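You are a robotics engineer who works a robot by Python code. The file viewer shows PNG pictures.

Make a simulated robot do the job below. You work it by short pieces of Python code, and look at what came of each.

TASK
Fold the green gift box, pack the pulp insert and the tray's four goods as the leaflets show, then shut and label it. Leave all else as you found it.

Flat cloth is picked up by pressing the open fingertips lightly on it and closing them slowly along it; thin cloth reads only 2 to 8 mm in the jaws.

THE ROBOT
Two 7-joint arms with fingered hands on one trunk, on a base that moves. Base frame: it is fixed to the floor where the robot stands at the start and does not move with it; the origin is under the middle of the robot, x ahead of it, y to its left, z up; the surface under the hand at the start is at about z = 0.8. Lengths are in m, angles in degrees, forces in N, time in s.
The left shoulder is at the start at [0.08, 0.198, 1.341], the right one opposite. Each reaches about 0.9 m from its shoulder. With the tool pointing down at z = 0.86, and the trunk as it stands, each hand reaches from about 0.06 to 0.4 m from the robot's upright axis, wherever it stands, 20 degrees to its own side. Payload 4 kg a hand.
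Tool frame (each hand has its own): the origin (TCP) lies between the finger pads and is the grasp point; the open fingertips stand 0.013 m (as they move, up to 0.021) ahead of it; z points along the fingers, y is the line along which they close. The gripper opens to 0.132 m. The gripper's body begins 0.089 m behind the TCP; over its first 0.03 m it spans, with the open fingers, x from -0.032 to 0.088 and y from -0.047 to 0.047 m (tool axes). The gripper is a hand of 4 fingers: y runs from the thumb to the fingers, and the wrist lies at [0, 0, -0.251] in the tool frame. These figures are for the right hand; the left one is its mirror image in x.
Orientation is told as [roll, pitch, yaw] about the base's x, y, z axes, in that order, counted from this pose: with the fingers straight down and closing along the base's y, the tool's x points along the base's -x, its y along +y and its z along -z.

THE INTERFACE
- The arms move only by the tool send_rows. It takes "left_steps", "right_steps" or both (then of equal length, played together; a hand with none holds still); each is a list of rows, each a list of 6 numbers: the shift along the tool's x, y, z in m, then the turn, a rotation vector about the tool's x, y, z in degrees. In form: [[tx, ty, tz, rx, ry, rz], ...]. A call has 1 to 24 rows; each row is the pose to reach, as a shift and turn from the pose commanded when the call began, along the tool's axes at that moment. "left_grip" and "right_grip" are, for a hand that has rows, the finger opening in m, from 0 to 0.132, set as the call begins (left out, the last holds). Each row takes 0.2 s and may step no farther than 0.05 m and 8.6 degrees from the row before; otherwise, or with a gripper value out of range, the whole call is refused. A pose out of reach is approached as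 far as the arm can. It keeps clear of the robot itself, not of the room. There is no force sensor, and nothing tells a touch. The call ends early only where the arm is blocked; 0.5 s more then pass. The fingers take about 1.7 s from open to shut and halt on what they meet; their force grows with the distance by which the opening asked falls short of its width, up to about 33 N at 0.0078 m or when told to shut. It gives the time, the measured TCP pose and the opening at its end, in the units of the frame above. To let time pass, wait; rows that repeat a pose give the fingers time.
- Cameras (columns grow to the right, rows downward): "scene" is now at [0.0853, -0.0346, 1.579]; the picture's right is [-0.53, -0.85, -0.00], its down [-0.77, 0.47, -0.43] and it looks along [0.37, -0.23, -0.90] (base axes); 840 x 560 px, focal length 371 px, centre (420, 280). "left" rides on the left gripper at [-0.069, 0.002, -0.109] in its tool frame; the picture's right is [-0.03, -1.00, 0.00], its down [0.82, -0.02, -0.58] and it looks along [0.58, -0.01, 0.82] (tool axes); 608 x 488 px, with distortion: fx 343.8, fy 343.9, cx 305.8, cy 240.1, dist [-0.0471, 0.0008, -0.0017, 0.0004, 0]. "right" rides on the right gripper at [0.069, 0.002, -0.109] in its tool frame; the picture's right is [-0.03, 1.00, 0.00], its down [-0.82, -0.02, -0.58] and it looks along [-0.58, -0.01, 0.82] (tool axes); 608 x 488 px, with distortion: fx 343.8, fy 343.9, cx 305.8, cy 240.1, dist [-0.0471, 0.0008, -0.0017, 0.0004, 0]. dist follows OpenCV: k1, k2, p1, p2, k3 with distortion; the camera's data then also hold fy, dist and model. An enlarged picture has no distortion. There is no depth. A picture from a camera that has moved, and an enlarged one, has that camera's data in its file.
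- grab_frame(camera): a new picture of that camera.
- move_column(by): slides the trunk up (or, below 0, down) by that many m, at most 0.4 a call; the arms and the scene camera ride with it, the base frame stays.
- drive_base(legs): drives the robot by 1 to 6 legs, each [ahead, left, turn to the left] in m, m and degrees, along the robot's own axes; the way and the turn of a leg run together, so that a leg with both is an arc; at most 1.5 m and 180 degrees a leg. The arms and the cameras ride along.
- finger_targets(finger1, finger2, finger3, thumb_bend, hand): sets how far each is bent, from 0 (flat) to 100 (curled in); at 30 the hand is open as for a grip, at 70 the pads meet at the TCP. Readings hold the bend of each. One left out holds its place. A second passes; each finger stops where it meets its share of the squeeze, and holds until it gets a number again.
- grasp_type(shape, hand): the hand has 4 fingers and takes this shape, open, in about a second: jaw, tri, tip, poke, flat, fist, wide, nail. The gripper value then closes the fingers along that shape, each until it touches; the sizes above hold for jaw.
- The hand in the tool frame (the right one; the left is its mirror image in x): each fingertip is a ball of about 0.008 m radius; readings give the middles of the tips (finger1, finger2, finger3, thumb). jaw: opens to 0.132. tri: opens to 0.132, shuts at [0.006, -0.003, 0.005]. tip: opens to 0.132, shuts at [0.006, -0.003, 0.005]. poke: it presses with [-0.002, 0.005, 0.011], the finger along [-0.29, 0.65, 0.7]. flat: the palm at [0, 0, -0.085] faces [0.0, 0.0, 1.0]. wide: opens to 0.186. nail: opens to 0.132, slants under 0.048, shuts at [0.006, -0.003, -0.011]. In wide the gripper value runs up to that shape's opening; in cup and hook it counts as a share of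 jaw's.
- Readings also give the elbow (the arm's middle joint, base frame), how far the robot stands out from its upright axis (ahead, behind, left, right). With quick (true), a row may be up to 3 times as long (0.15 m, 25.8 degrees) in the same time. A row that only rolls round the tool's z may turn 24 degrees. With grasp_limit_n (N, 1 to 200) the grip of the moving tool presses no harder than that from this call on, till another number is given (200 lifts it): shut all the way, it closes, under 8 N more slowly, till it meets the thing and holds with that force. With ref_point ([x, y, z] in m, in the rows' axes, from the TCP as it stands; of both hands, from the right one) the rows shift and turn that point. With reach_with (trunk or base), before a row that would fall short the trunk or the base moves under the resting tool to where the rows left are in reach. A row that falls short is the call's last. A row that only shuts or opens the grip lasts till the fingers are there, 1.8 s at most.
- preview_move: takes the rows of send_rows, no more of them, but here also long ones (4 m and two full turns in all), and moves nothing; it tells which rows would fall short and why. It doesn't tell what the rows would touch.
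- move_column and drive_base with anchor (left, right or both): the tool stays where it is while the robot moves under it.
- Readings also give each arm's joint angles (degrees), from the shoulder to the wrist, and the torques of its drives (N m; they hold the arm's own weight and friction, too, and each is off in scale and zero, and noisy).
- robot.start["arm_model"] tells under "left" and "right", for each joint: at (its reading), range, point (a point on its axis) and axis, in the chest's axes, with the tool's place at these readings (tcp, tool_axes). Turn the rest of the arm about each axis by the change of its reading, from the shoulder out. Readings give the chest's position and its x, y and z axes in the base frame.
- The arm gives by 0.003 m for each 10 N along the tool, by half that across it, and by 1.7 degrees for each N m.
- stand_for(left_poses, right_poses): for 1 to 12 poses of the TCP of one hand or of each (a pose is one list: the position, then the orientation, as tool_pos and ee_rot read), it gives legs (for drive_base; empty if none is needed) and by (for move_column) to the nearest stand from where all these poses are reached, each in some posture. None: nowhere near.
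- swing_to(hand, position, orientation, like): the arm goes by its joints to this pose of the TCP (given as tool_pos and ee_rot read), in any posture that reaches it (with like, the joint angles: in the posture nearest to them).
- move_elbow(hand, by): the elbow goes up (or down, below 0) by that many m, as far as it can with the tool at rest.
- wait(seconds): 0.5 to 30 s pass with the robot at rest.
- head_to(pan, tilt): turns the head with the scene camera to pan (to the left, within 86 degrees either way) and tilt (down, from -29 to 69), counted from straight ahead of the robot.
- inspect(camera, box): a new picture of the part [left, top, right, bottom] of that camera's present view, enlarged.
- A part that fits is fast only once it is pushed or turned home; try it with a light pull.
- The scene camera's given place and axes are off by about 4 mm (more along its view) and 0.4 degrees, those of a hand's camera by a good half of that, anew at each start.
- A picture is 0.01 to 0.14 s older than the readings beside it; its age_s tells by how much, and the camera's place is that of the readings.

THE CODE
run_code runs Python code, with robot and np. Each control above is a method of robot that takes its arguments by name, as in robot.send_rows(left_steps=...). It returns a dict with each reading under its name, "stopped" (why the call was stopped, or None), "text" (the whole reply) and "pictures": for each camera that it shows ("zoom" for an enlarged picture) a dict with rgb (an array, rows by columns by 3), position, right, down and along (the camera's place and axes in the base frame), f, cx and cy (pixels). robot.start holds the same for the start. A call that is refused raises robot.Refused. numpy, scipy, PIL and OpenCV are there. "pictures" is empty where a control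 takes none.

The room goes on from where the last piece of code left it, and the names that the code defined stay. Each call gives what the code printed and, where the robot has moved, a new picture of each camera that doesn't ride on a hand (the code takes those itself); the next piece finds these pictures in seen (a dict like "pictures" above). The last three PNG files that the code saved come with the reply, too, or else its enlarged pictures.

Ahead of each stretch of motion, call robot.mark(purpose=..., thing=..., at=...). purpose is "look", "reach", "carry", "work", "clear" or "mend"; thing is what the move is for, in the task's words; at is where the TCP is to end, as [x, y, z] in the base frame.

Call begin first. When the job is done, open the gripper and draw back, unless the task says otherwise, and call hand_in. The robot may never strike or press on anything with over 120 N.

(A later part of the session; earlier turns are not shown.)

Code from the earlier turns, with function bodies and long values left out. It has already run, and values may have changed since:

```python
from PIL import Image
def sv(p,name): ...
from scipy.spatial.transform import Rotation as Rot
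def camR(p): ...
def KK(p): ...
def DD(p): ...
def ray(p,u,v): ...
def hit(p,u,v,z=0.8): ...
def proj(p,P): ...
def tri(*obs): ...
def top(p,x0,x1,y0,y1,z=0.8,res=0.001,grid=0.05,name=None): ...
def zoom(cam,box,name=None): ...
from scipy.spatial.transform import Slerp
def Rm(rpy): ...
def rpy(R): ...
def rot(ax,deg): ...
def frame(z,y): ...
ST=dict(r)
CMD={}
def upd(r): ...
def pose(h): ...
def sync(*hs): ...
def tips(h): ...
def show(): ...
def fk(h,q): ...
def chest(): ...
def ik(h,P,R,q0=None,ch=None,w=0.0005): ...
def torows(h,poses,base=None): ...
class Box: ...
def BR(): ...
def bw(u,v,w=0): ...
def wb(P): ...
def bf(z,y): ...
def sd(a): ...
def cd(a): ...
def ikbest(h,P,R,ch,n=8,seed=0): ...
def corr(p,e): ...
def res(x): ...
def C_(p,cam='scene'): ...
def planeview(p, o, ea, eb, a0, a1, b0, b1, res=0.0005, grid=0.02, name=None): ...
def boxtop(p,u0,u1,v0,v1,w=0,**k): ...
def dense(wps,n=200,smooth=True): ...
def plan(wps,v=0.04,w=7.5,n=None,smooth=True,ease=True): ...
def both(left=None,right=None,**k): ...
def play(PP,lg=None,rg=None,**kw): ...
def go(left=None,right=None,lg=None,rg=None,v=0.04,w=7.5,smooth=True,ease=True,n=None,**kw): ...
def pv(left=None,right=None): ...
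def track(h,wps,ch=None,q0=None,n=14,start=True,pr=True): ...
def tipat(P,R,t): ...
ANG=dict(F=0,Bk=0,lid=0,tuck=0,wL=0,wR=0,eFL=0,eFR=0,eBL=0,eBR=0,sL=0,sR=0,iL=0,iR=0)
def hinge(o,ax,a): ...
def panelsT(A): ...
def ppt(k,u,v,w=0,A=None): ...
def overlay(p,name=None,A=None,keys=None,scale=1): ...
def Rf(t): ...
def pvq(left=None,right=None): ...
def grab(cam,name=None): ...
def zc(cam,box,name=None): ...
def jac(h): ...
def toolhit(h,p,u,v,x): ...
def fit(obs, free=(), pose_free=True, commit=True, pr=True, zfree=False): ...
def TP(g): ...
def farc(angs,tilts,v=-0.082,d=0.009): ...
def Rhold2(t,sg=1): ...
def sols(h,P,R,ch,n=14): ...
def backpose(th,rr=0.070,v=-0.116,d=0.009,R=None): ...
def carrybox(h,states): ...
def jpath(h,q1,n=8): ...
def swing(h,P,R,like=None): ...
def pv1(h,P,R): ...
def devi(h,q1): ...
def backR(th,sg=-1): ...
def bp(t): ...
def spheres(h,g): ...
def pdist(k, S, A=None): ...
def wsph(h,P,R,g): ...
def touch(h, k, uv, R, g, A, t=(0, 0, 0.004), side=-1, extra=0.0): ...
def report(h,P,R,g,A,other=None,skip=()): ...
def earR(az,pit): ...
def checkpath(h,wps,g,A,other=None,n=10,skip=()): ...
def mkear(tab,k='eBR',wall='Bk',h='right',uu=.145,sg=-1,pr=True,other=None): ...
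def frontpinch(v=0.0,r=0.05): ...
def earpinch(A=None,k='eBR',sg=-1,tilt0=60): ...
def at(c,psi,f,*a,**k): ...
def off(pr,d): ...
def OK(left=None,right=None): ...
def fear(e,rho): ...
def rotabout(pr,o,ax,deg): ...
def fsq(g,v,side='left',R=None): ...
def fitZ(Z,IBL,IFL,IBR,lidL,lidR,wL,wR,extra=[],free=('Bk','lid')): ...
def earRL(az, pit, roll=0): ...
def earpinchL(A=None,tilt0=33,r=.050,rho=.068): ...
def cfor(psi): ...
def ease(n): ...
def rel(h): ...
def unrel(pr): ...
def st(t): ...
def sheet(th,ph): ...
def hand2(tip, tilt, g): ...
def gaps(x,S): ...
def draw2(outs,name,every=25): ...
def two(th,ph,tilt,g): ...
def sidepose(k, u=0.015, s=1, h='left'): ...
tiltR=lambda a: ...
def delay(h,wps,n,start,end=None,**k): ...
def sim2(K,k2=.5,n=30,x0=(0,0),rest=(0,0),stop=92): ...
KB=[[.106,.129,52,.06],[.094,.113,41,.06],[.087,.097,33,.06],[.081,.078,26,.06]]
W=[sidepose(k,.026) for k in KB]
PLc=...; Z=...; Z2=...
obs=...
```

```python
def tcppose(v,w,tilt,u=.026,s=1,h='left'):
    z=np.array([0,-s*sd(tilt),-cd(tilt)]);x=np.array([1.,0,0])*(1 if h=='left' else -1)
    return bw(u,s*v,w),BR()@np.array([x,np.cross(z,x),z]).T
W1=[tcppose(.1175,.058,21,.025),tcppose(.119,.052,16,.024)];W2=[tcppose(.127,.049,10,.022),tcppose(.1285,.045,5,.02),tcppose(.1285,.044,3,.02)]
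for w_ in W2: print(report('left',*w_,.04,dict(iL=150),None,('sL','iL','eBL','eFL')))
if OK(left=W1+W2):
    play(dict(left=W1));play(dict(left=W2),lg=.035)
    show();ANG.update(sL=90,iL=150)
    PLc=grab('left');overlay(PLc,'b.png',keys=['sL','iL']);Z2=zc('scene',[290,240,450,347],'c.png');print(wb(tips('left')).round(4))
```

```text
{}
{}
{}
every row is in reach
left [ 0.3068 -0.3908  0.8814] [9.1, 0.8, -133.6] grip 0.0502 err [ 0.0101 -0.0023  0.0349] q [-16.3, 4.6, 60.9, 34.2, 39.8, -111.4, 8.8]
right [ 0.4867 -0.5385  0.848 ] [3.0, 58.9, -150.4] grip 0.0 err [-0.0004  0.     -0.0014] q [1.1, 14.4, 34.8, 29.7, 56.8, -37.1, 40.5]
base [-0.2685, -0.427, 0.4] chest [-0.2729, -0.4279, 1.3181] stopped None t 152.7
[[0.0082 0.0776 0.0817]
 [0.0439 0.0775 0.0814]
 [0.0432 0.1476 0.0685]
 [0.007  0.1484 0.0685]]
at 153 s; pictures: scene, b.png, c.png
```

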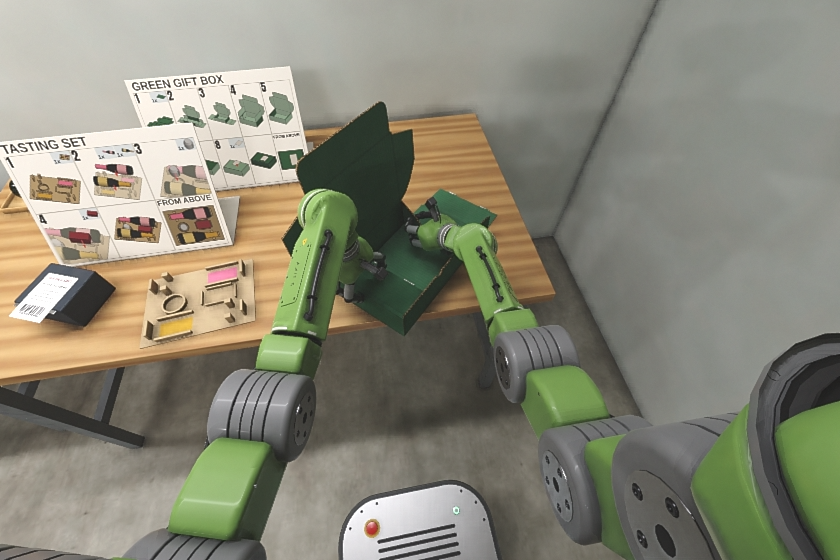

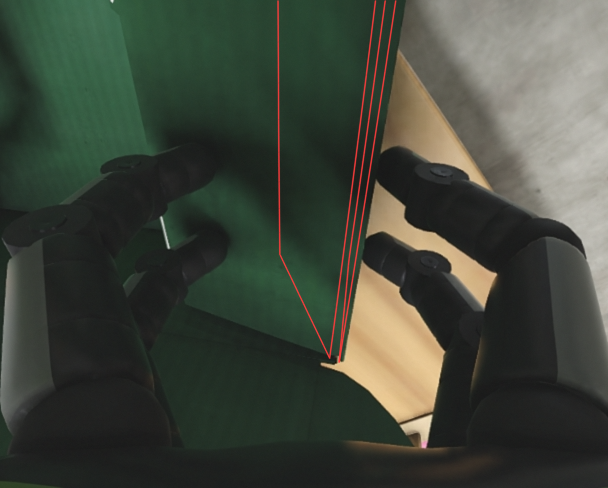

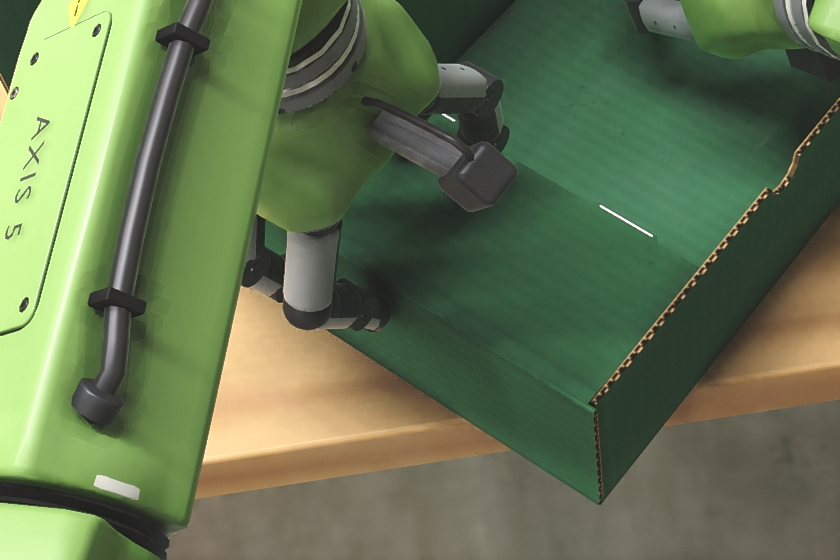

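```python
print(ST['left_joint torques'] if 'left_joint torques' in ST else [k for k in ST])
robot.mark(purpose='mend',thing='left inner wall of the box',at=[float(x) for x in tcppose(.116,.078,14,.026)[0]])
play(dict(left=[tcppose(.121,.062,8,.024),tcppose(.116,.076,12,.026),tcppose(.115,.078,13,.026)]),lg=.06)
show();print(wb(tips('left')).round(4));ANG.update(sL=92,iL=98)
PLc=grab('left');overlay(PLc,'b.png',keys=['sL','iL']);Z2=zc('scene',[340,260,440,327],'c.png');PRc=grab('right');overlay(PRc,'a.png')
```

```text
[-2.54, -22.93, -15.19, -17.59, -1.49, -5.61, -0.15]
left [ 0.3088 -0.3901  0.8836] [13.0, 0.1, -134.4] grip 0.0583 err [-0.0018  0.0036  0.0031] q [-15.0, 0.0, 63.1, 38.2, 41.4, -109.0, 5.8]
right [ 0.4874 -0.5391  0.8489] [3.0, 58.9, -150.2] grip 0.0 err [ 0.0003 -0.0006 -0.0005] q [1.3, 13.1, 36.0, 30.4, 56.5, -37.7, 41.0]
base [-0.2687, -0.427, 0.4] chest [-0.2683, -0.4284, 1.3168] stopped None t 154.0
[[0.0085 0.0831 0.0839]
 [0.0453 0.0842 0.084 ]
 [0.0451 0.1547 0.0676]
 [0.0092 0.1544 0.0679]]
at 154 s; pictures: scene, b.png, c.png, a.png
```

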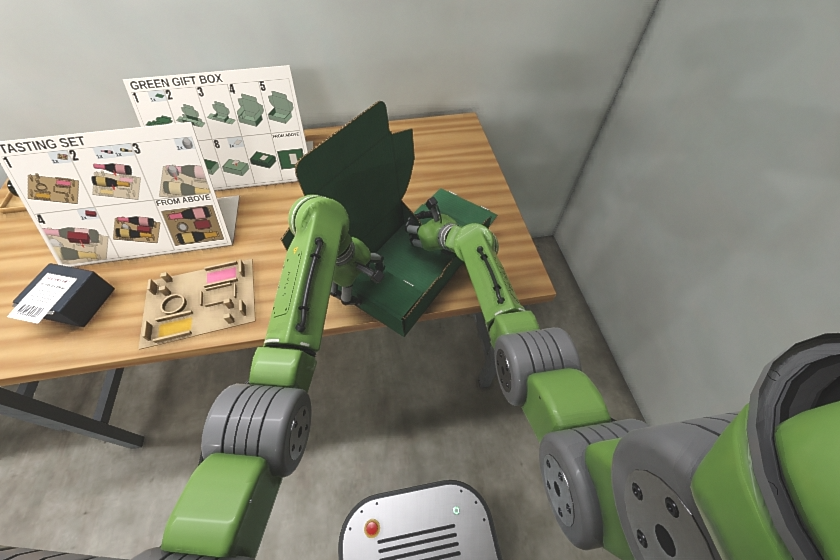

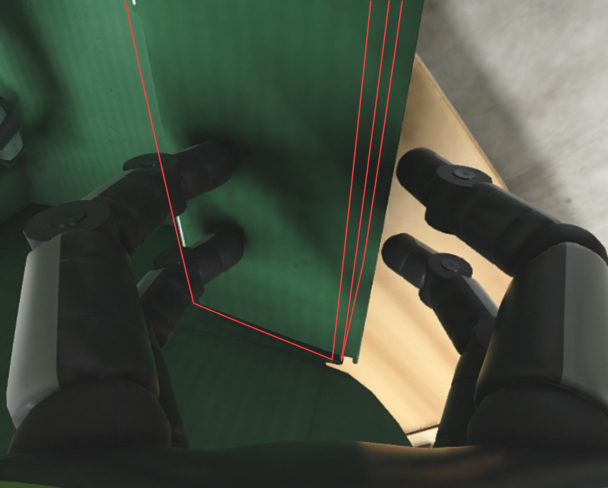

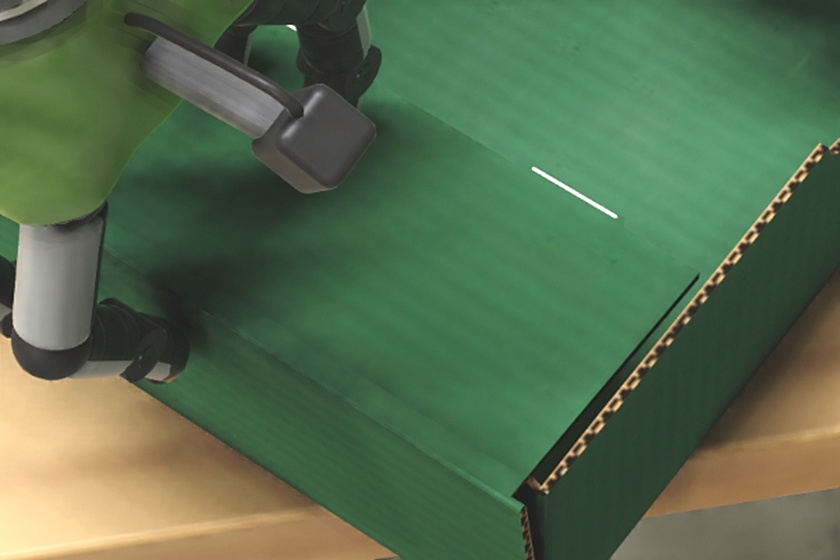

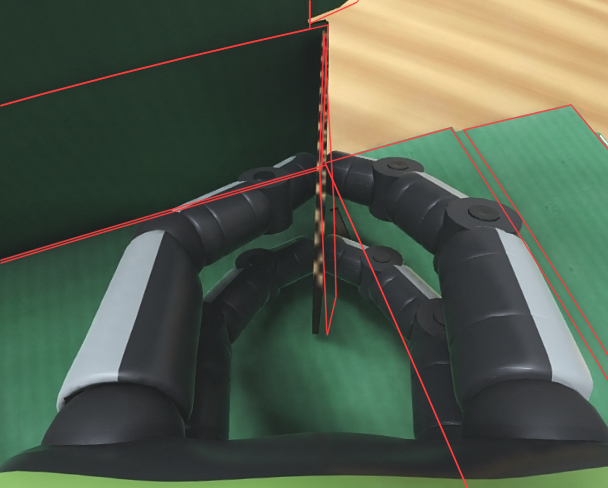

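```python
ANG.update(sL=89,iL=100,F=87,eFL=112,eBR=105)
def fpinch(v=-.02,t=28,r=.054,F=90,h='right'):
    T=panelsT({**ANG,'F':F})['F'];Rk=BR()@T[:3,:3]
    sg=1 if h=='right' else -1
    z=Rk@np.array([cd(t),sg*sd(t),0]);x=Rk@np.array([sd(t),-sg*cd(t),0])*sg
    return ppt('F',-.102-r,v,-.00125,dict(F=F)),np.array([x,np.cross(z,x),z]).T
pf=fpinch();p0=CMD['right']
print(rpy(pf[1]),wb(pf[0]))
Rm_=Slerp([0,1],Rot.from_matrix([p0[1],pf[1]]))([.05,.5,.95]).as_matrix()
WR=[(off(p0,.045)[0],Rm_[0]),(bw(-.055,-.10,.125),Rm_[1]),(off(pf,.06)[0],Rm_[2]),off(pf,.03),pf]
SL=wsph('left',*CMD['left'],.06)
track('right',WR,n=10)
checkpath('right',[p0]+WR,.04,dict(eBR=95),SL,n=16)
print(OK(right=WR))
```

```text
[ -0.     -28.     135.5073] [-0.1022 -0.02    0.053 ]
0.0000 [  1.  14.  35.  30.  57. -38.  40.] elb [ 0.   -0.63  1.07] wr [ 0.29 -0.63  0.98]
0.0000 [  3.   1.  51.  34.  49. -46.  57.] elb [-0.03 -0.63  1.07] wr [ 0.27 -0.64  1.01]
0.0000 [  3.  -3.  62.  32.  40. -58.  79.] elb [-0.04 -0.63  1.09] wr [ 0.27 -0.64  1.06]
0.0000 [  3.  -0.  68.  27.  37. -71.  97.] elb [-0.02 -0.63  1.12] wr [ 0.29 -0.65  1.11]
0.0000 [  3.   7.  70.  19.  38. -83. 111.] elb [ 0.   -0.63  1.15] wr [ 0.31 -0.65  1.14]
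0.0000 [  3.  15.  67.  15.  41. -95. 126.] elb [ 0.03 -0.63  1.17] wr [ 0.33 -0.65  1.16]
0.0000 [   3.   24.   63.    6.   44. -103.  138.] elb [ 0.05 -0.64  1.19] wr [ 0.36 -0.65  1.17]
0.0000 [   4.   33.   54.    3.   50. -113.  151.] elb [ 0.07 -0.64  1.2 ] wr [ 0.38 -0.66  1.17]
0.0000 [   4.   42.   41.    3.   56. -122.  164.] elb [ 0.09 -0.64  1.21] wr [ 0.39 -0.67  1.15]
0.0000 [   5.   53.   24.    3.   60. -124.  171.] elb [ 0.12 -0.65  1.21] wr [ 0.41 -0.68  1.13]
0.0000 [   4.   55.   13.    7.   58. -119.  170.] elb [ 0.12 -0.64  1.19] wr [ 0.4  -0.66  1.08]
0 [ 0.046 -0.112  0.047] {'F': (0.003, (-0.183, -0.067), 73), 'eBR': (-0.006, (0.129, -0.208), 22), 'hand': 0.107}
1 [ 0.022 -0.103  0.062] {'F': (0.001, (-0.192, -0.061), 72), 'eBR': (-0.008, (0.174, -0.217), 0), 'hand': 0.102}
2 [ 0.004 -0.099  0.075] {'eBR': (0.006, (0.183, -0.236), 0), 'hand': 0.098}
3 [-0.01  -0.1    0.087] {'hand': 0.099}
4 [-0.022 -0.102  0.1  ] {'hand': 0.104}
5 [-0.034 -0.104  0.111] {'hand': 0.111}
6 [-0.043 -0.105  0.12 ] {'hand': 0.118}
7 [-0.052 -0.103  0.124] {'hand': 0.123}
8 [-0.059 -0.096  0.125] {'hand': 0.123}
9 [-0.068 -0.087  0.124] {'hand': 0.122}
10 [-0.077 -0.077  0.121] {'hand': 0.119}
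11 [-0.087 -0.066  0.117] {'hand': 0.116}
12 [-0.095 -0.056  0.112] {'F': (0.011, (-0.203, -0.075), 0), 'hand': 0.115}
13 [-0.102 -0.048  0.106] {'hand': 0.115}
14 [-0.102 -0.037  0.084] {'hand': 0.107}
15 [-0.102 -0.02   0.053] {'hand': 0.097}
every row is in reach
True
at 154 s; pictures: scene
```

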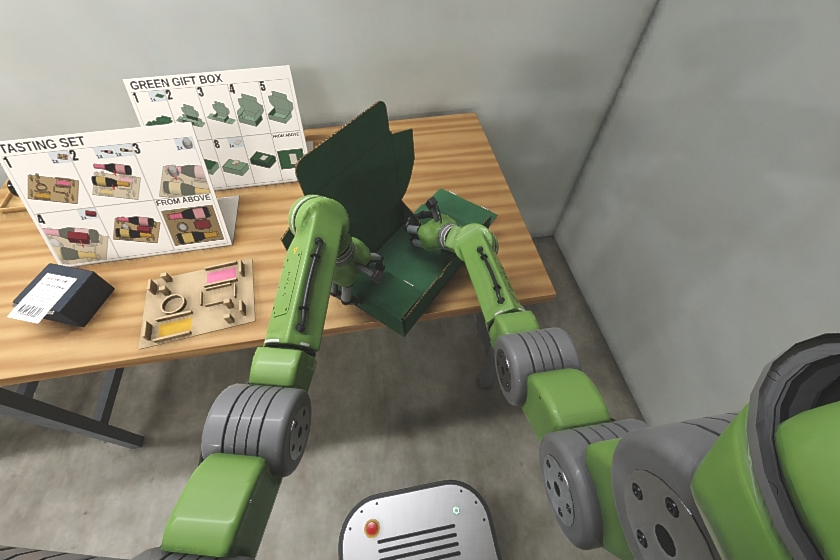

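```python
pf=fpinch(-.015,13,.052)
Rm_=Slerp([0,1],Rot.from_matrix([p0[1],pf[1]]))([.06,.45,.95]).as_matrix()
WR=[(off(p0,.045)[0]+[0,0,.008],Rm_[0]),(bw(-.05,-.085,.115),Rm_[1]),(off(pf,.058)[0],Rm_[2]),off(pf,.03),pf]
track('right',WR,n=8)
checkpath('right',[p0]+WR,.045,dict(eBR=95),SL,n=14)
print(OK(right=WR))
```

```text
0.0000 [  1.  14.  35.  30.  57. -38.  40.] elb [ 0.   -0.63  1.07] wr [ 0.29 -0.63  0.98]
0.0000 [  2.  -1.  54.  35.  47. -47.  60.] elb [-0.04 -0.63  1.08] wr [ 0.26 -0.64  1.02]
0.0000 [  1.  -6.  66.  33.  36. -59.  87.] elb [-0.04 -0.63  1.1 ] wr [ 0.26 -0.63  1.08]
0.0000 [  1.  -5.  71.  31.  32. -74. 108.] elb [-0.03 -0.63  1.12] wr [ 0.27 -0.63  1.12]
0.0000 [ -0.  -0.  73.  26.  33. -88. 126.] elb [-0.02 -0.62  1.13] wr [ 0.29 -0.62  1.14]
0.0000 [  -1.    5.   75.   17.   36. -100.  143.] elb [-0.   -0.62  1.16] wr [ 0.3  -0.61  1.16]
0.0000 [  -1.   12.   74.    7.   41. -110.  159.] elb [ 0.02 -0.62  1.18] wr [ 0.32 -0.61  1.16]
0.0063 [   0.   22.   65.    3.   49. -118.  171.] elb [ 0.04 -0.62  1.19] wr [ 0.35 -0.62  1.15]
0.0024 [  -0.   26.   54.    3.   46. -112.  171.] elb [ 0.06 -0.62  1.17] wr [ 0.35 -0.62  1.1 ]
0 [ 0.046 -0.112  0.047] {'F': (0.003, (-0.183, -0.067), 73), 'eBR': (-0.003, (0.129, -0.208), 22), 'hand': 0.107}
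1 [ 0.023 -0.104  0.068] {'F': (0.005, (-0.198, -0.061), 72), 'eBR': (-0.009, (0.149, -0.235), 22), 'hand': 0.1}
2 [ 0.004 -0.098  0.083] {'hand': 0.094}
3 [-0.012 -0.096  0.095] {'hand': 0.093}
4 [-0.027 -0.094  0.105] {'hand': 0.095}
5 [-0.04  -0.092  0.112] {'hand': 0.098}
6 [-0.05  -0.085  0.115] {'hand': 0.097}
7 [-0.061 -0.074  0.115] {'hand': 0.095}
8 [-0.073 -0.061  0.114] {'F': (0.009, (-0.204, -0.058), 22), 'hand': 0.092}
9 [-0.085 -0.049  0.113] {'hand': 0.091}
10 [-0.095 -0.037  0.111] {'hand': 0.09}
11 [-0.101 -0.029  0.108] {'hand': 0.091}
12 [-0.102 -0.023  0.088] {'hand': 0.088}
13 [-0.102 -0.015  0.051] {'hand': 0.083}
right hand would fall short: row 22, 23 (row 22: joint 4, 7 at its end (1 is at the shoulder); short by 0.007 m and 2.0 degrees; another posture of the arm reaches the last pose; with reach_with the robot looks for a place from which the rows are in reach)
False
at 154 s; pictures: scene
```

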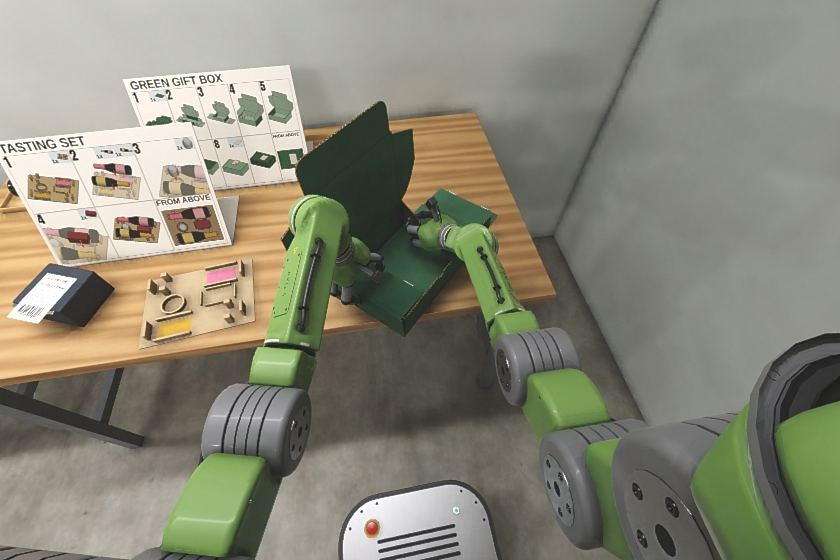

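```python
def fpinch2(v=-.05,t=0,r=.05,F=90):
    # x along +v; t>0 tilts the fingers toward -v
    T=panelsT({**ANG,'F':F})['F'];Rk=BR()@T[:3,:3]
    z=Rk@np.array([cd(t),-sd(t),0]);x=Rk@np.array([sd(t),cd(t),0])
    return ppt('F',-.102-r,v,-.00125,dict(F=F)),np.array([x,np.cross(z,x),z]).T
pf=fpinch2(-.06,15,.05,90.5)
Rm_=Slerp([0,1],Rot.from_matrix([p0[1],pf[1]]))([.06,.5,.97]).as_matrix()
WR=[(off(p0,.045)[0]+[0,0,.008],Rm_[0]),(bw(-.05,-.08,.118),Rm_[1]),(off(pf,.06)[0],Rm_[2]),off(pf,.03),pf]
track('right',WR,n=8)
checkpath('right',[p0]+WR,.045,dict(eBR=95),SL,n=14)
print(OK(right=WR))
print((chest()[0]+fk('left',np.array(ST['left_joint angles']))[2]@chest()[1].T).round(2))
```

```text
0.0000 [  1.  14.  35.  30.  57. -38.  40.] elb [ 0.   -0.63  1.07] wr [ 0.29 -0.63  0.98]
0.0000 [  4.   2.  49.  37.  54. -53.  45.] elb [-0.03 -0.64  1.07] wr [ 0.27 -0.66  1.02]
0.0000 [  6.   2.  55.  37.  54. -70.  41.] elb [-0.03 -0.64  1.09] wr [ 0.28 -0.67  1.07]
0.0000 [  6.   5.  58.  36.  53. -85.  36.] elb [-0.01 -0.64  1.1 ] wr [ 0.29 -0.68  1.11]
0.0000 [  5.   7.  60.  34.  50. -97.  29.] elb [-0.   -0.64  1.12] wr [ 0.3  -0.66  1.14]
0.0000 [   2.    7.   62.   35.   45. -106.   22.] elb [-0.   -0.63  1.12] wr [ 0.31 -0.64  1.16]
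0.0000 [  -3.    4.   64.   37.   38. -114.   14.] elb [-0.01 -0.61  1.12] wr [ 0.3  -0.6   1.16]
0.0000 [  -7.    4.   62.   39.   29. -117.    3.] elb [-0.01 -0.6   1.11] wr [ 0.29 -0.56  1.15]
0.0000 [  -7.    8.   51.   37.   21. -106.   -5.] elb [-0.  -0.6  1.1] wr [ 0.3  -0.56  1.09]
0 [ 0.046 -0.112  0.047] {'F': (0.003, (-0.183, -0.067), 73), 'eBR': (-0.003, (0.129, -0.208), 22), 'hand': 0.107}
1 [ 0.021 -0.104  0.069] {'F': (0.002, (-0.198, -0.071), 72), 'eBR': (-0.008, (0.152, -0.234), 22), 'hand': 0.102}
2 [ 0.003 -0.098  0.083] {'eBR': (0.007, (0.168, -0.252), 22), 'hand': 0.097}
3 [-0.011 -0.094  0.095] {'hand': 0.099}
4 [-0.023 -0.09   0.105] {'hand': 0.103}
5 [-0.034 -0.087  0.113] {'hand': 0.109}
6 [-0.045 -0.083  0.117] {'hand': 0.113}
7 [-0.056 -0.076  0.118] {'hand': 0.118}
8 [-0.068 -0.067  0.117] {'F': (0.011, (-0.204, -0.066), 33), 'hand': 0.105}
9 [-0.081 -0.056  0.116] {'hand': 0.093}
10 [-0.092 -0.048  0.113] {'F': (0.011, (-0.205, -0.024), 11), 'hand': 0.076}
11 [-0.1   -0.044  0.109] {'hand': 0.065}
12 [-0.102 -0.049  0.091] {'hand': 0.066}
13 [-0.102 -0.06   0.049] {'hand': 0.082}
every row is in reach
True
[[-0.19 -0.23  1.42]
 [-0.19 -0.23  1.32]
 [-0.19 -0.23  1.15]
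 [-0.03 -0.27  1.1 ]
 [ 0.07 -0.3   1.09]
 [ 0.27 -0.35  1.13]
 [ 0.28 -0.36  1.06]]
at 154 s; pictures: scene
```

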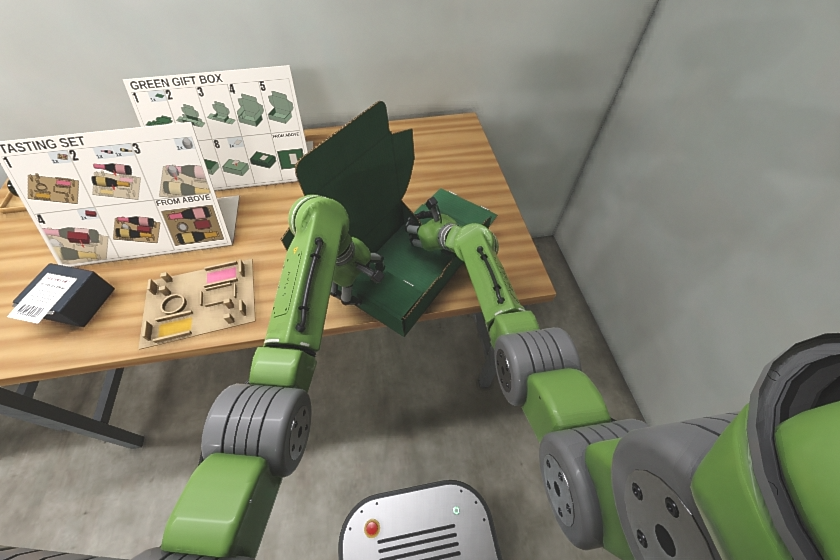

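```python
robot.mark(purpose='mend',thing='front wall of the box',at=[float(x) for x in pf[0]])
go(right=WR,rg=.045,v=.025,w=7.5)
show();ANG.update(eBR=77,Bk=86)
PLc=grab('left');overlay(PLc,'b.png',keys=['sL','iL']);Z=zc('scene',[260,170,560,370]);overlay(Z,'c.png');PRc=grab('right');overlay(PRc,'a.png')
```

```text
left [ 0.3084 -0.3912  0.883 ] [13.1, 0.1, -134.5] grip 0.0433 err [-0.0022  0.0025  0.0025] q [-15.0, 0.1, 62.8, 38.2, 41.3, -108.8, 5.6]
right [ 0.3453 -0.6078  0.8498] [-0.5, -15.1, -44.6] grip 0.0446 err [-0.0005 -0.0003 -0.0017] q [-7.2, 7.7, 51.7, 36.9, 21.3, -105.6, -5.0]
base [-0.2686, -0.427, 0.4] chest [-0.2688, -0.428, 1.3169] stopped None t 159.5
at 160 s; pictures: scene, b.png, c.png, a.png
```

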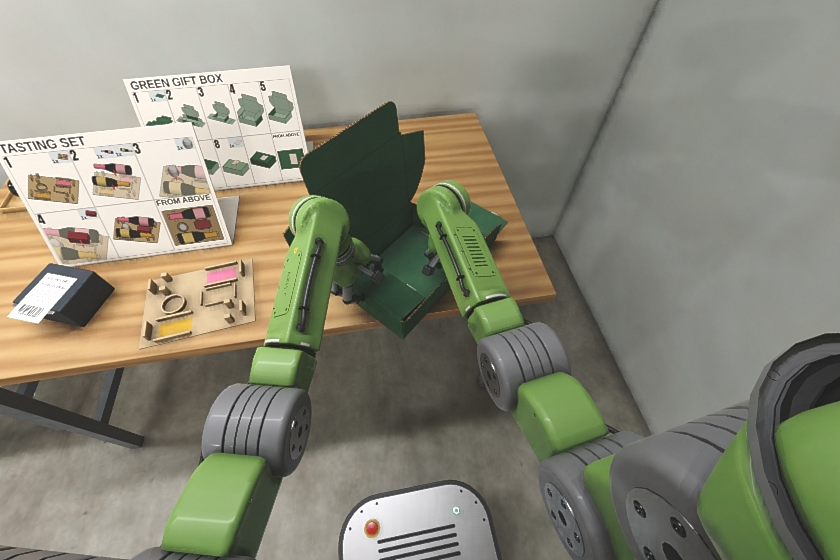

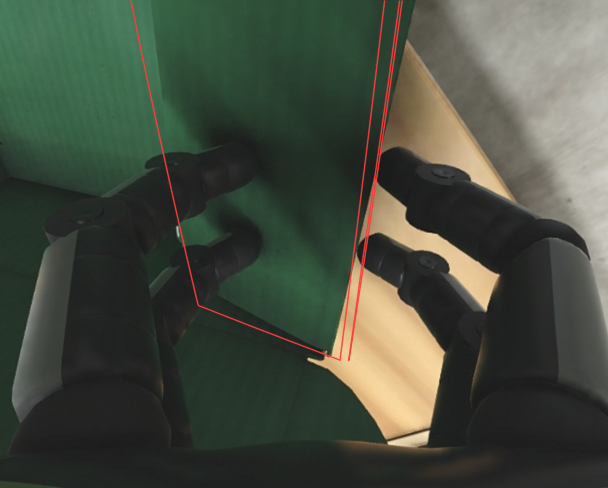

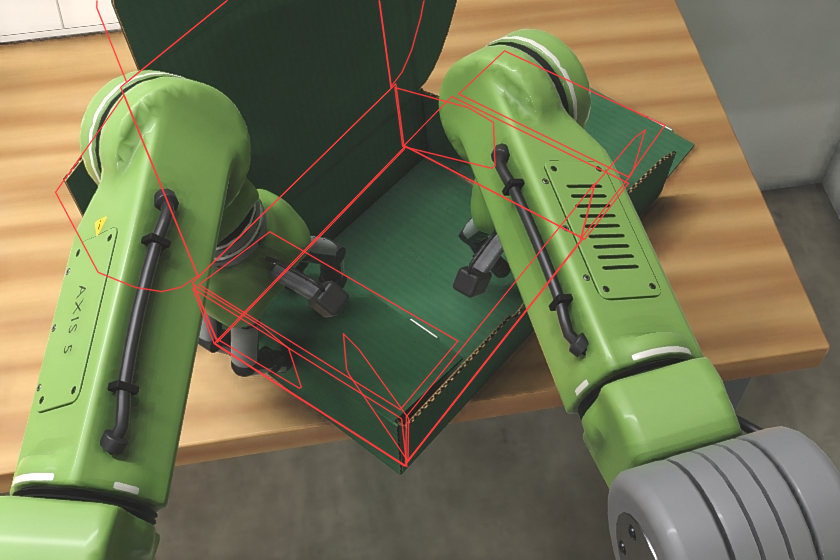

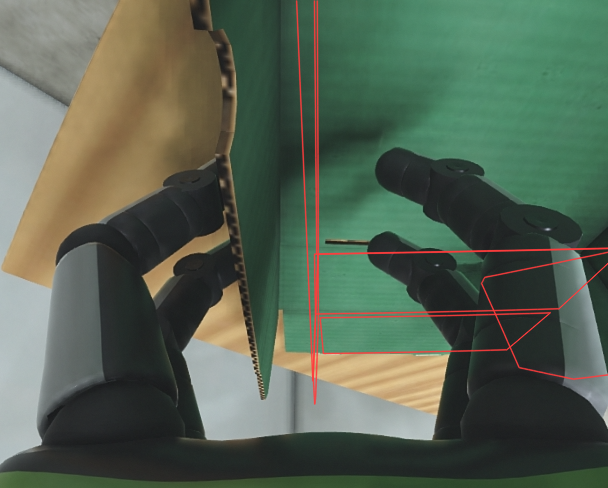

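```python
print(ST['text'][:1800]);print(wb(tips('left')).round(4))
Z2=zc('scene',[340,260,460,340],'c.png')
```

```text
clock: 159.5
left_tool_pos: [0.3084, -0.3912, 0.883]
left_ee_rot: [13.1, 0.1, -134.5]
left_grip_width: 0.0433
left_shape: jaw
left_bend: [58.0, 58.0, 58.0, 56.0]
left_fingertips: [[-0.0184, 0.0287, 0.0052], [0.0179, 0.0272, 0.0046], [0.0174, -0.0293, 0.0056], [-0.0176, -0.0302, 0.0051]]
left_joint angles: [-15.0, 0.1, 62.8, 38.2, 41.3, -108.8, 5.6]
left_joint torques: [0.26, 17.67, 11.65, 6.69, -0.03, 0.16, 0.14]
left_elbow: [-0.0312, -0.2745, 1.106]
right_tool_pos: [0.3453, -0.6078, 0.8498]
right_ee_rot: [-0.5, -15.1, -44.6]
right_grip_width: 0.0446
right_shape: jaw
right_bend: [56.0, 56.0, 56.0, 57.0]
right_fingertips: [[0.0187, 0.0313, 0.005], [-0.0182, 0.0311, 0.0053], [-0.0176, -0.0311, 0.0049], [0.0184, -0.03, 0.005]]
right_joint angles: [-7.2, 7.7, 51.7, 36.9, 21.3, -105.6, -5.0]
right_joint torques: [-0.39, 14.71, 13.45, 5.57, -0.17, 0.03, -0.12]
right_elbow: [-0.0069, -0.6024, 1.0972]
right joints allow a turn about the tool's z of: [180.0, -170.0]
trunk travel left (down, up): [-0.727, 0.113]
robot x, y, heading: [-0.2686, -0.427, 0.4]
stands out: [0.674, 0.275, 0.281, 0.275]
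chest position: [-0.2688, -0.428, 1.3169]
chest axes: [[1.0, 0.0049, -0.0022], [-0.0049, 1.0, 0.0001], [0.0022, -0.0001, 1.0]]
head pan, tilt: [-9.9, 56.0]
[[0.0078 0.0891 0.0819]
 [0.0441 0.0907 0.0822]
 [0.0437 0.1455 0.0684]
 [0.0087 0.1465 0.0687]]
at 160 s; pictures: c.png
```

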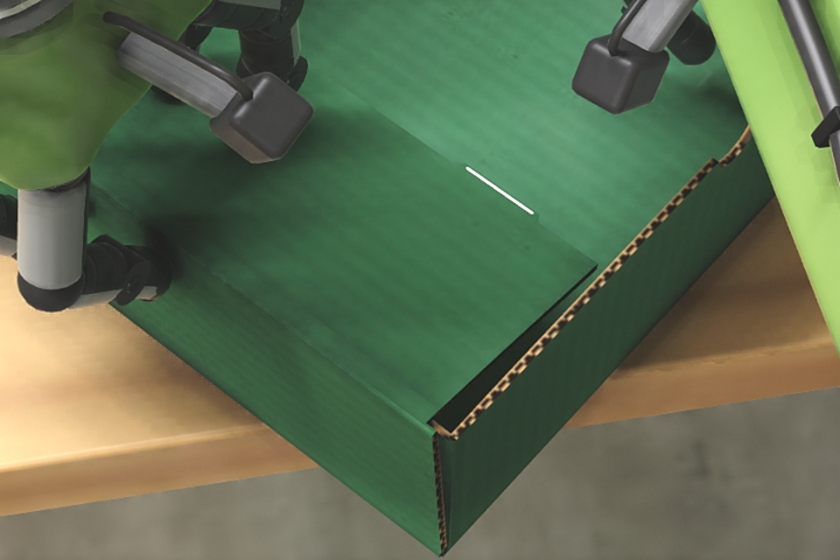

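```python
obs=[(Z2,'iL',(-.096,.3115,-.0025),(597,265)),(Z2,'sL',(-.1035,.2235,-.0025),(433,434)),(Z2,'sL',(-.1035,.1405,-.0025),(440,555)),(Z2,'F',(-.185,.1375,-.001),(455,437)),(Z2,'F',((-.185,.1375,-.001),(-.185,-.1375,-.001)),(700,175)),
(Z,'iR',(-.096,-.3115),(693,147)),(Z,'Bk',(.186,-.1375),(421,88)),(Z,'eFR',(-.167,-.2345,-.001),(675,153)),
(PRc,'iR',(-.096,-.3115),(286,351)),(PRc,'sR',(-.1035,-.2235),(279,310)),(PRc,'F',((-.185,.1375,-.001),(-.185,-.1375,-.001)),(200,10)),(PRc,'F',((-.185,.1375,-.001),(-.185,-.1375,-.001)),(235,250)),
(PLc,'iL',(.096,.3115,-.0025),(218,296)),(PLc,'sL',(.1035,.2235,-.0025),(330,355)),(PLc,'sL',((.1035,.1405,-.0025),(-.1035,.1405,-.0025)),(411,20))]
fit(obs,free=('sL','iL','Bk','F'))
overlay(Z2,'a.png');overlay(PRc,'b.png');overlay(PLc,'c.png',keys=['sL','iL','Bk'])
print(wb(tips('left')).round(4),wb(tips('right')).round(4))
```

```text
c [ 0.3664 -0.5014  0.8025] psi 41.0 {'sL': 88.0, 'iL': 110.4, 'Bk': 86.1, 'F': 84.5} res mm [ -4.8   2.9  -3.8   3.   -0.5   1.3  -0.5   0.7  -0.5  -0.1  -2.2  -0.1   0.2  -2.1  -1.7   1.9  -0.7   0.6  -0.8  -1.2  -0.5 -11.9  -9.1   4.3   1.1   2. ]
[[0.0125 0.0907 0.0819]
 [0.0485 0.0952 0.0822]
 [0.0437 0.1498 0.0684]
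 [0.0088 0.148  0.0687]] [[-0.0558 -0.0474  0.0373]
 [-0.0532 -0.0831  0.0467]
 [-0.1153 -0.087   0.0474]
 [-0.1169 -0.0523  0.0379]]
at 160 s; pictures: a.png, b.png, c.png
```

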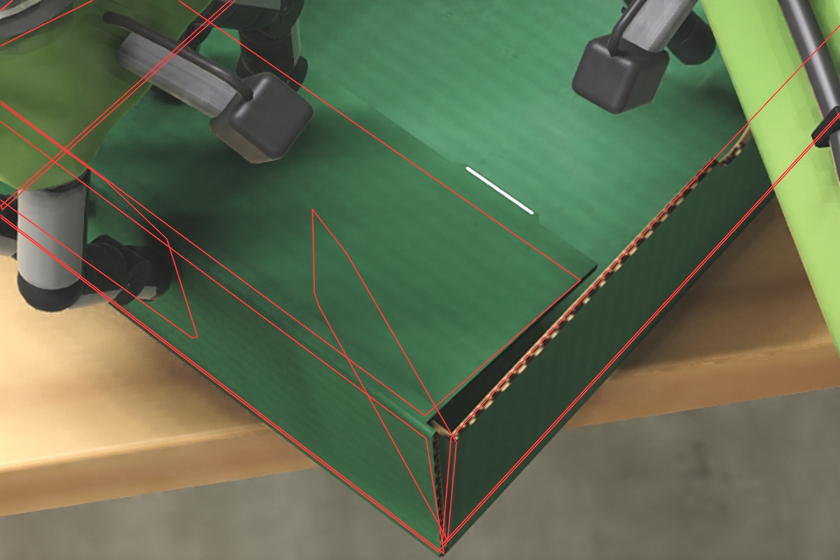

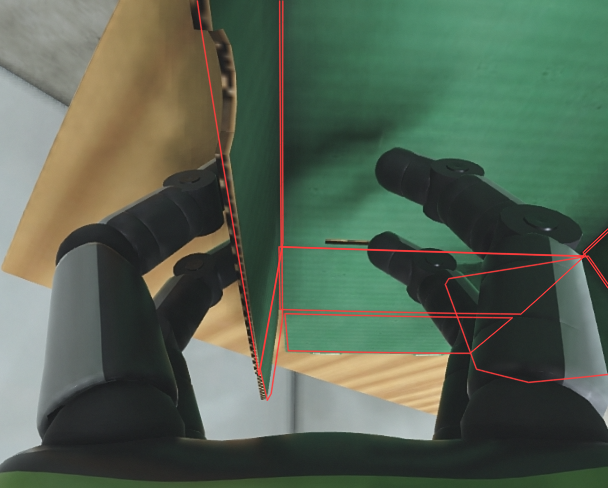

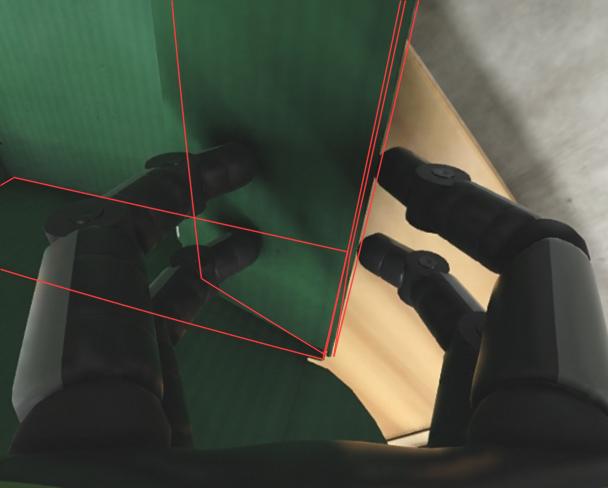

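```python
fit([o for i,o in enumerate(obs) if i!=12],free=('sL','iL','Bk','F'))
ZL=zc('left',[270,300,390,396]);im=np.clip((ZL['rgb']/255.)**.55*255*1.2,0,255).astype(np.uint8);Image.fromarray(im).save('a.png')
Z3=zc('scene',[385,305,425,340],'b.png')
print(wb(ZL['position']),wb(Z3['position']))
```

```text
c [ 0.3658 -0.502   0.8025] psi 40.9 {'sL': 91.3, 'iL': 106.6, 'Bk': 85.2, 'F': 85.1} res mm [-1.2 -0.3 -0.4  0.1 -0.2  1.7 -0.9  0.6 -0.4  1.1 -1.3 -0.1  0.1 -1.6 -1.3  0.4 -0.8 -0.8 -0.9 -1.2 -0.5 -0.7 -0.4  1.9]
[-0.0404  0.1389  0.187 ] [-0.3606  0.3912  0.7597]
at 160 s; pictures: a.png, b.png
```

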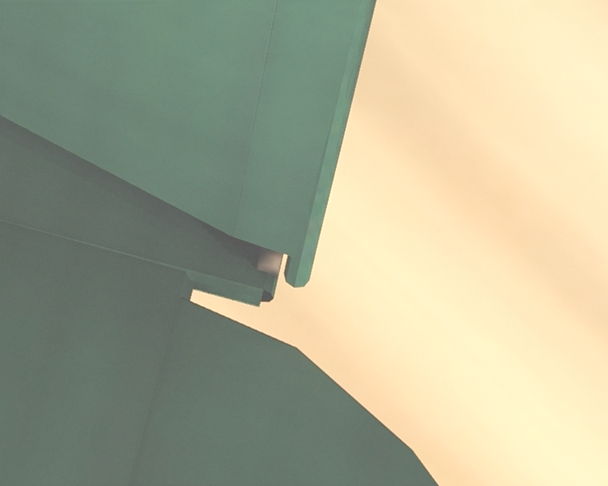

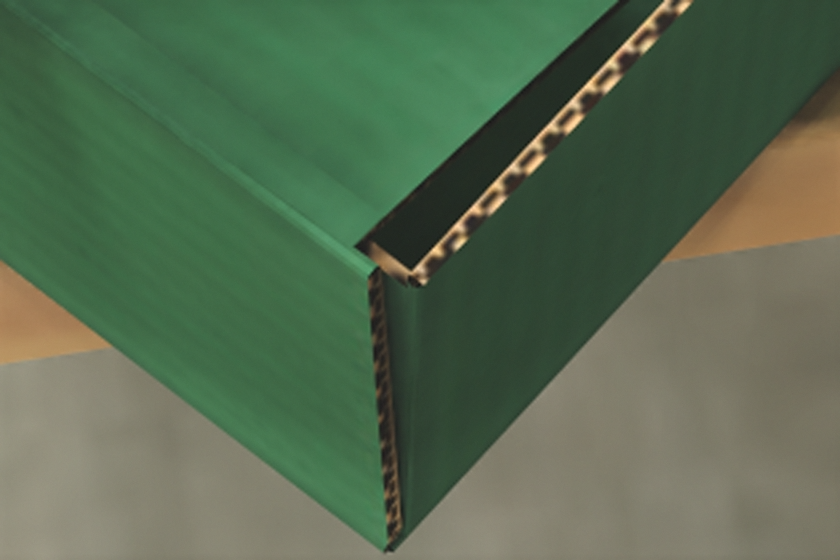

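```python
def err(h): return BR().T@(pose(h)[0]-CMD[h][0])
pf=fpinch2(-.065,15,.05,89.5);pl=tcppose(.1185,.079,13,.028)
if OK(left=[pl],right=[pf]):
    robot.mark(purpose='mend',thing='front wall of the box',at=[float(x) for x in pf[0]])
    go(left=[pl],right=[pf],lg=.046,rg=0,n=5)
    show();print(wb(tips('left')).round(4))
    robot.mark(purpose='work',thing='left inner wall of the box',at=[float(x) for x in tcppose(.135,.044,0,.02)[0]])
    go(left=[tcppose(.1195,.068,11,.027)],right=[pf],lg=.046,rg=0,n=2)
    print('err',err('left'),ST['left_grip_width'],wb(tips('left')).round(4))
    if err('left')[2]<.007:
        go(left=[tcppose(.1205,.054,8,.025)],right=[pf],lg=.046,rg=0,n=2)
        print('err',err('left'),ST['left_grip_width'],wb(tips('left')).round(4))
    PLc=grab('left','b.png');Z2=zc('scene',[340,260,460,340],'c.png')
```

```text
every row is in reach
left [ 0.3086 -0.3921  0.8835] [13.1, -0.1, -139.0] grip 0.0466 err [-0.0008  0.0019  0.002 ] q [-14.6, 0.6, 62.6, 38.0, 42.8, -109.8, 1.5]
right [ 0.3324 -0.6185  0.8513] [0.2, -14.9, -49.0] grip 0.0092 err [ 0.0018 -0.0002 -0.0002] q [-6.3, 3.3, 54.9, 39.0, 22.1, -107.3, -0.9]
base [-0.2686, -0.427, 0.4] chest [-0.2685, -0.428, 1.3169] stopped None t 161.0
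[[0.0106 0.0895 0.0834]
 [0.0467 0.0879 0.0828]
 [0.0461 0.1495 0.0695]
 [0.011  0.1498 0.0689]]
err [0.0011 0.0015 0.0044] 0.0465 [[0.0102 0.0899 0.074 ]
 [0.0465 0.0896 0.0735]
 [0.0455 0.1503 0.0617]
 [0.0104 0.1505 0.061 ]]
err [0.0006 0.0023 0.0034] 0.0462 [[0.0077 0.0916 0.0572]
 [0.044  0.0914 0.0568]
 [0.0429 0.1527 0.0484]
 [0.0079 0.1529 0.0476]]
at 163 s; pictures: scene, b.png, c.png
```

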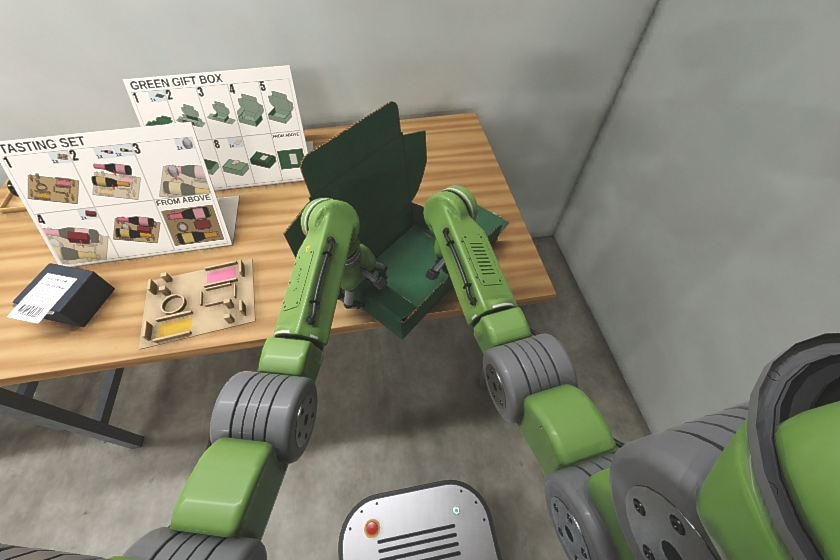

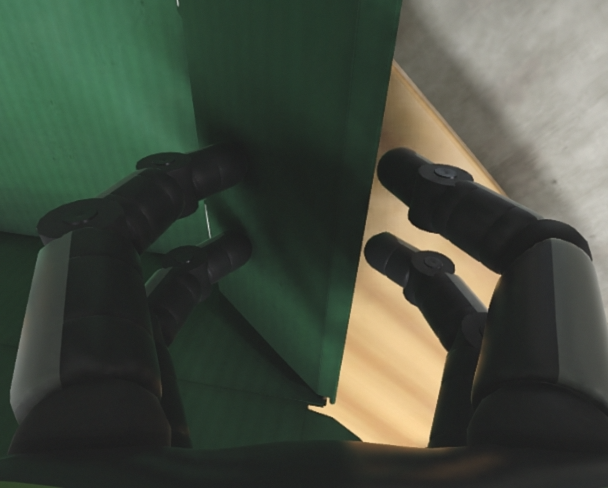

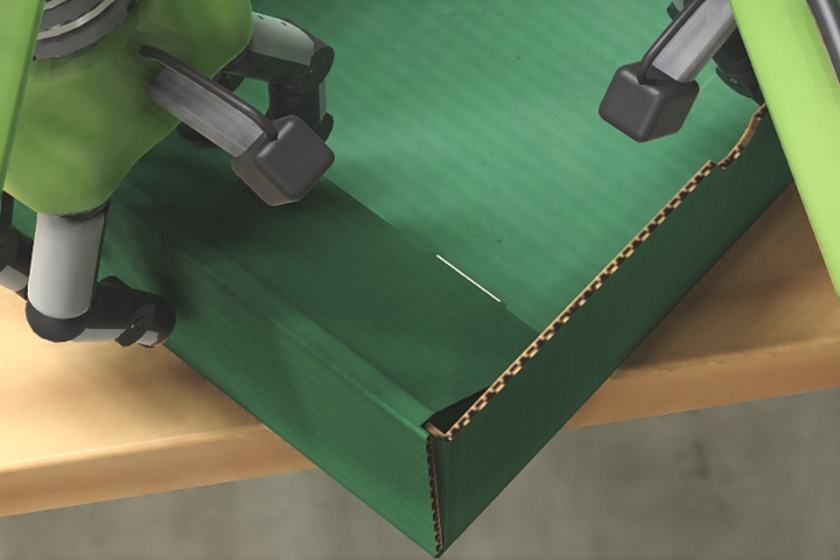

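```python
play(dict(left=[tcppose(.128,.048,5,.023),tcppose(.129,.043,2,.021),tcppose(.129,.041,0,.02)],right=[pf]*3),lg=.024,rg=0)
print('err',err('left'),err('right'),ST['left_grip_width'],ST['right_grip_width'],wb(tips('left')).round(4))
PLc=grab('left','b.png');Z2=zc('scene',[340,260,460,340],'c.png')
```

```text
err [0.0001 0.0026 0.0021] [ 0.0004 -0.0009 -0.0016] 0.0355 0.0031 [[0.0026 0.1093 0.0394]
 [0.0382 0.1095 0.0392]
 [0.0376 0.1516 0.0398]
 [0.0014 0.1546 0.0388]]
at 164 s; pictures: scene, b.png, c.png
```

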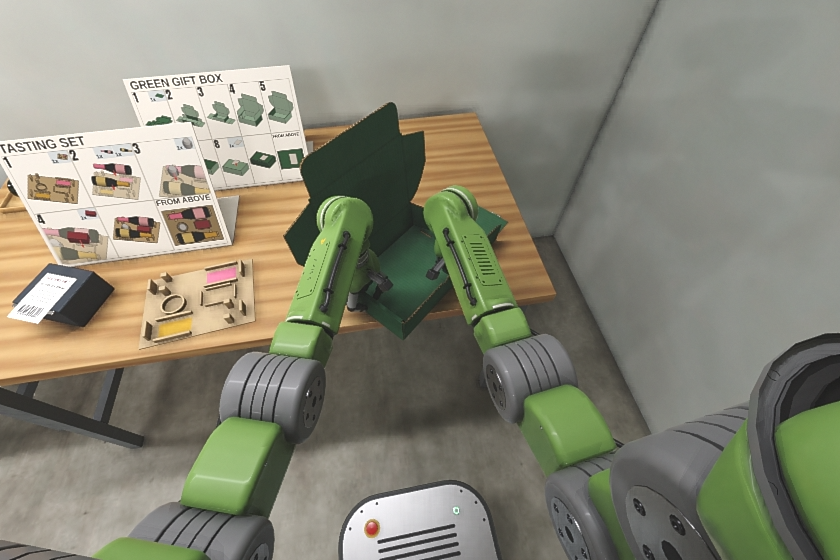

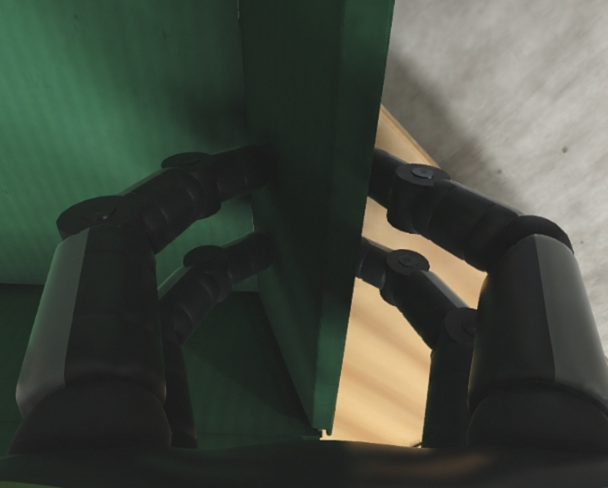

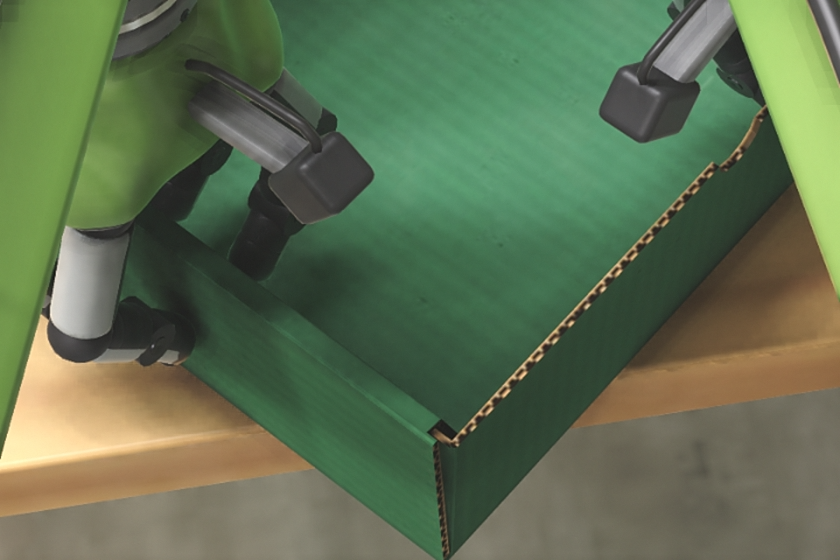

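```python
play(dict(left=[tcppose(.131,.04,0,.02),tcppose(.133,.039,0,.02),tcppose(.1345,.038,0,.02)]+[tcppose(.135,.038,0,.02)]*4,right=[pf]*7),lg=0,rg=0)
print('err',err('left'),err('right'),ST['left_grip_width'],ST['right_grip_width'],wb(tips('left')).round(4));print(ST['text'][:400])
PLc=grab('left','b.png');Z2=zc('scene',[340,260,460,340],'c.png');ZL=zc('left',[200,0,420,176],'a.png')
```

```text
err [0.0007 0.0007 0.0038] [-0.0006  0.0007 -0.0013] 0.0261 0.0035 [[0.0028 0.119  0.0386]
 [0.0388 0.1196 0.0394]
 [0.039  0.1512 0.0394]
 [0.0026 0.1502 0.0396]]
clock: 166.4
left_tool_pos: [0.2926, -0.3858, 0.8443]
left_ee_rot: [0.6, 0.0, -138.6]
left_grip_width: 0.0261
left_shape: jaw
left_bend: [66.0, 66.0, 67.0, 63.0]
left_fingertips: [[-0.018, 0.0165, 0.0034], [0.018, 0.0163, 0.0026], [0.0185, -0.0153, 0.0022], [-0.0179, -0.0147, 0.002]]
left_joint angles: [-18.0, 9.9, 55.4, 28.1, 37.5, -113.3, 6.3]
left_joint torques: [1.88, 16.23, 10.18, 4.79, -1.44
at 167 s; pictures: scene, b.png, c.png, a.png
```

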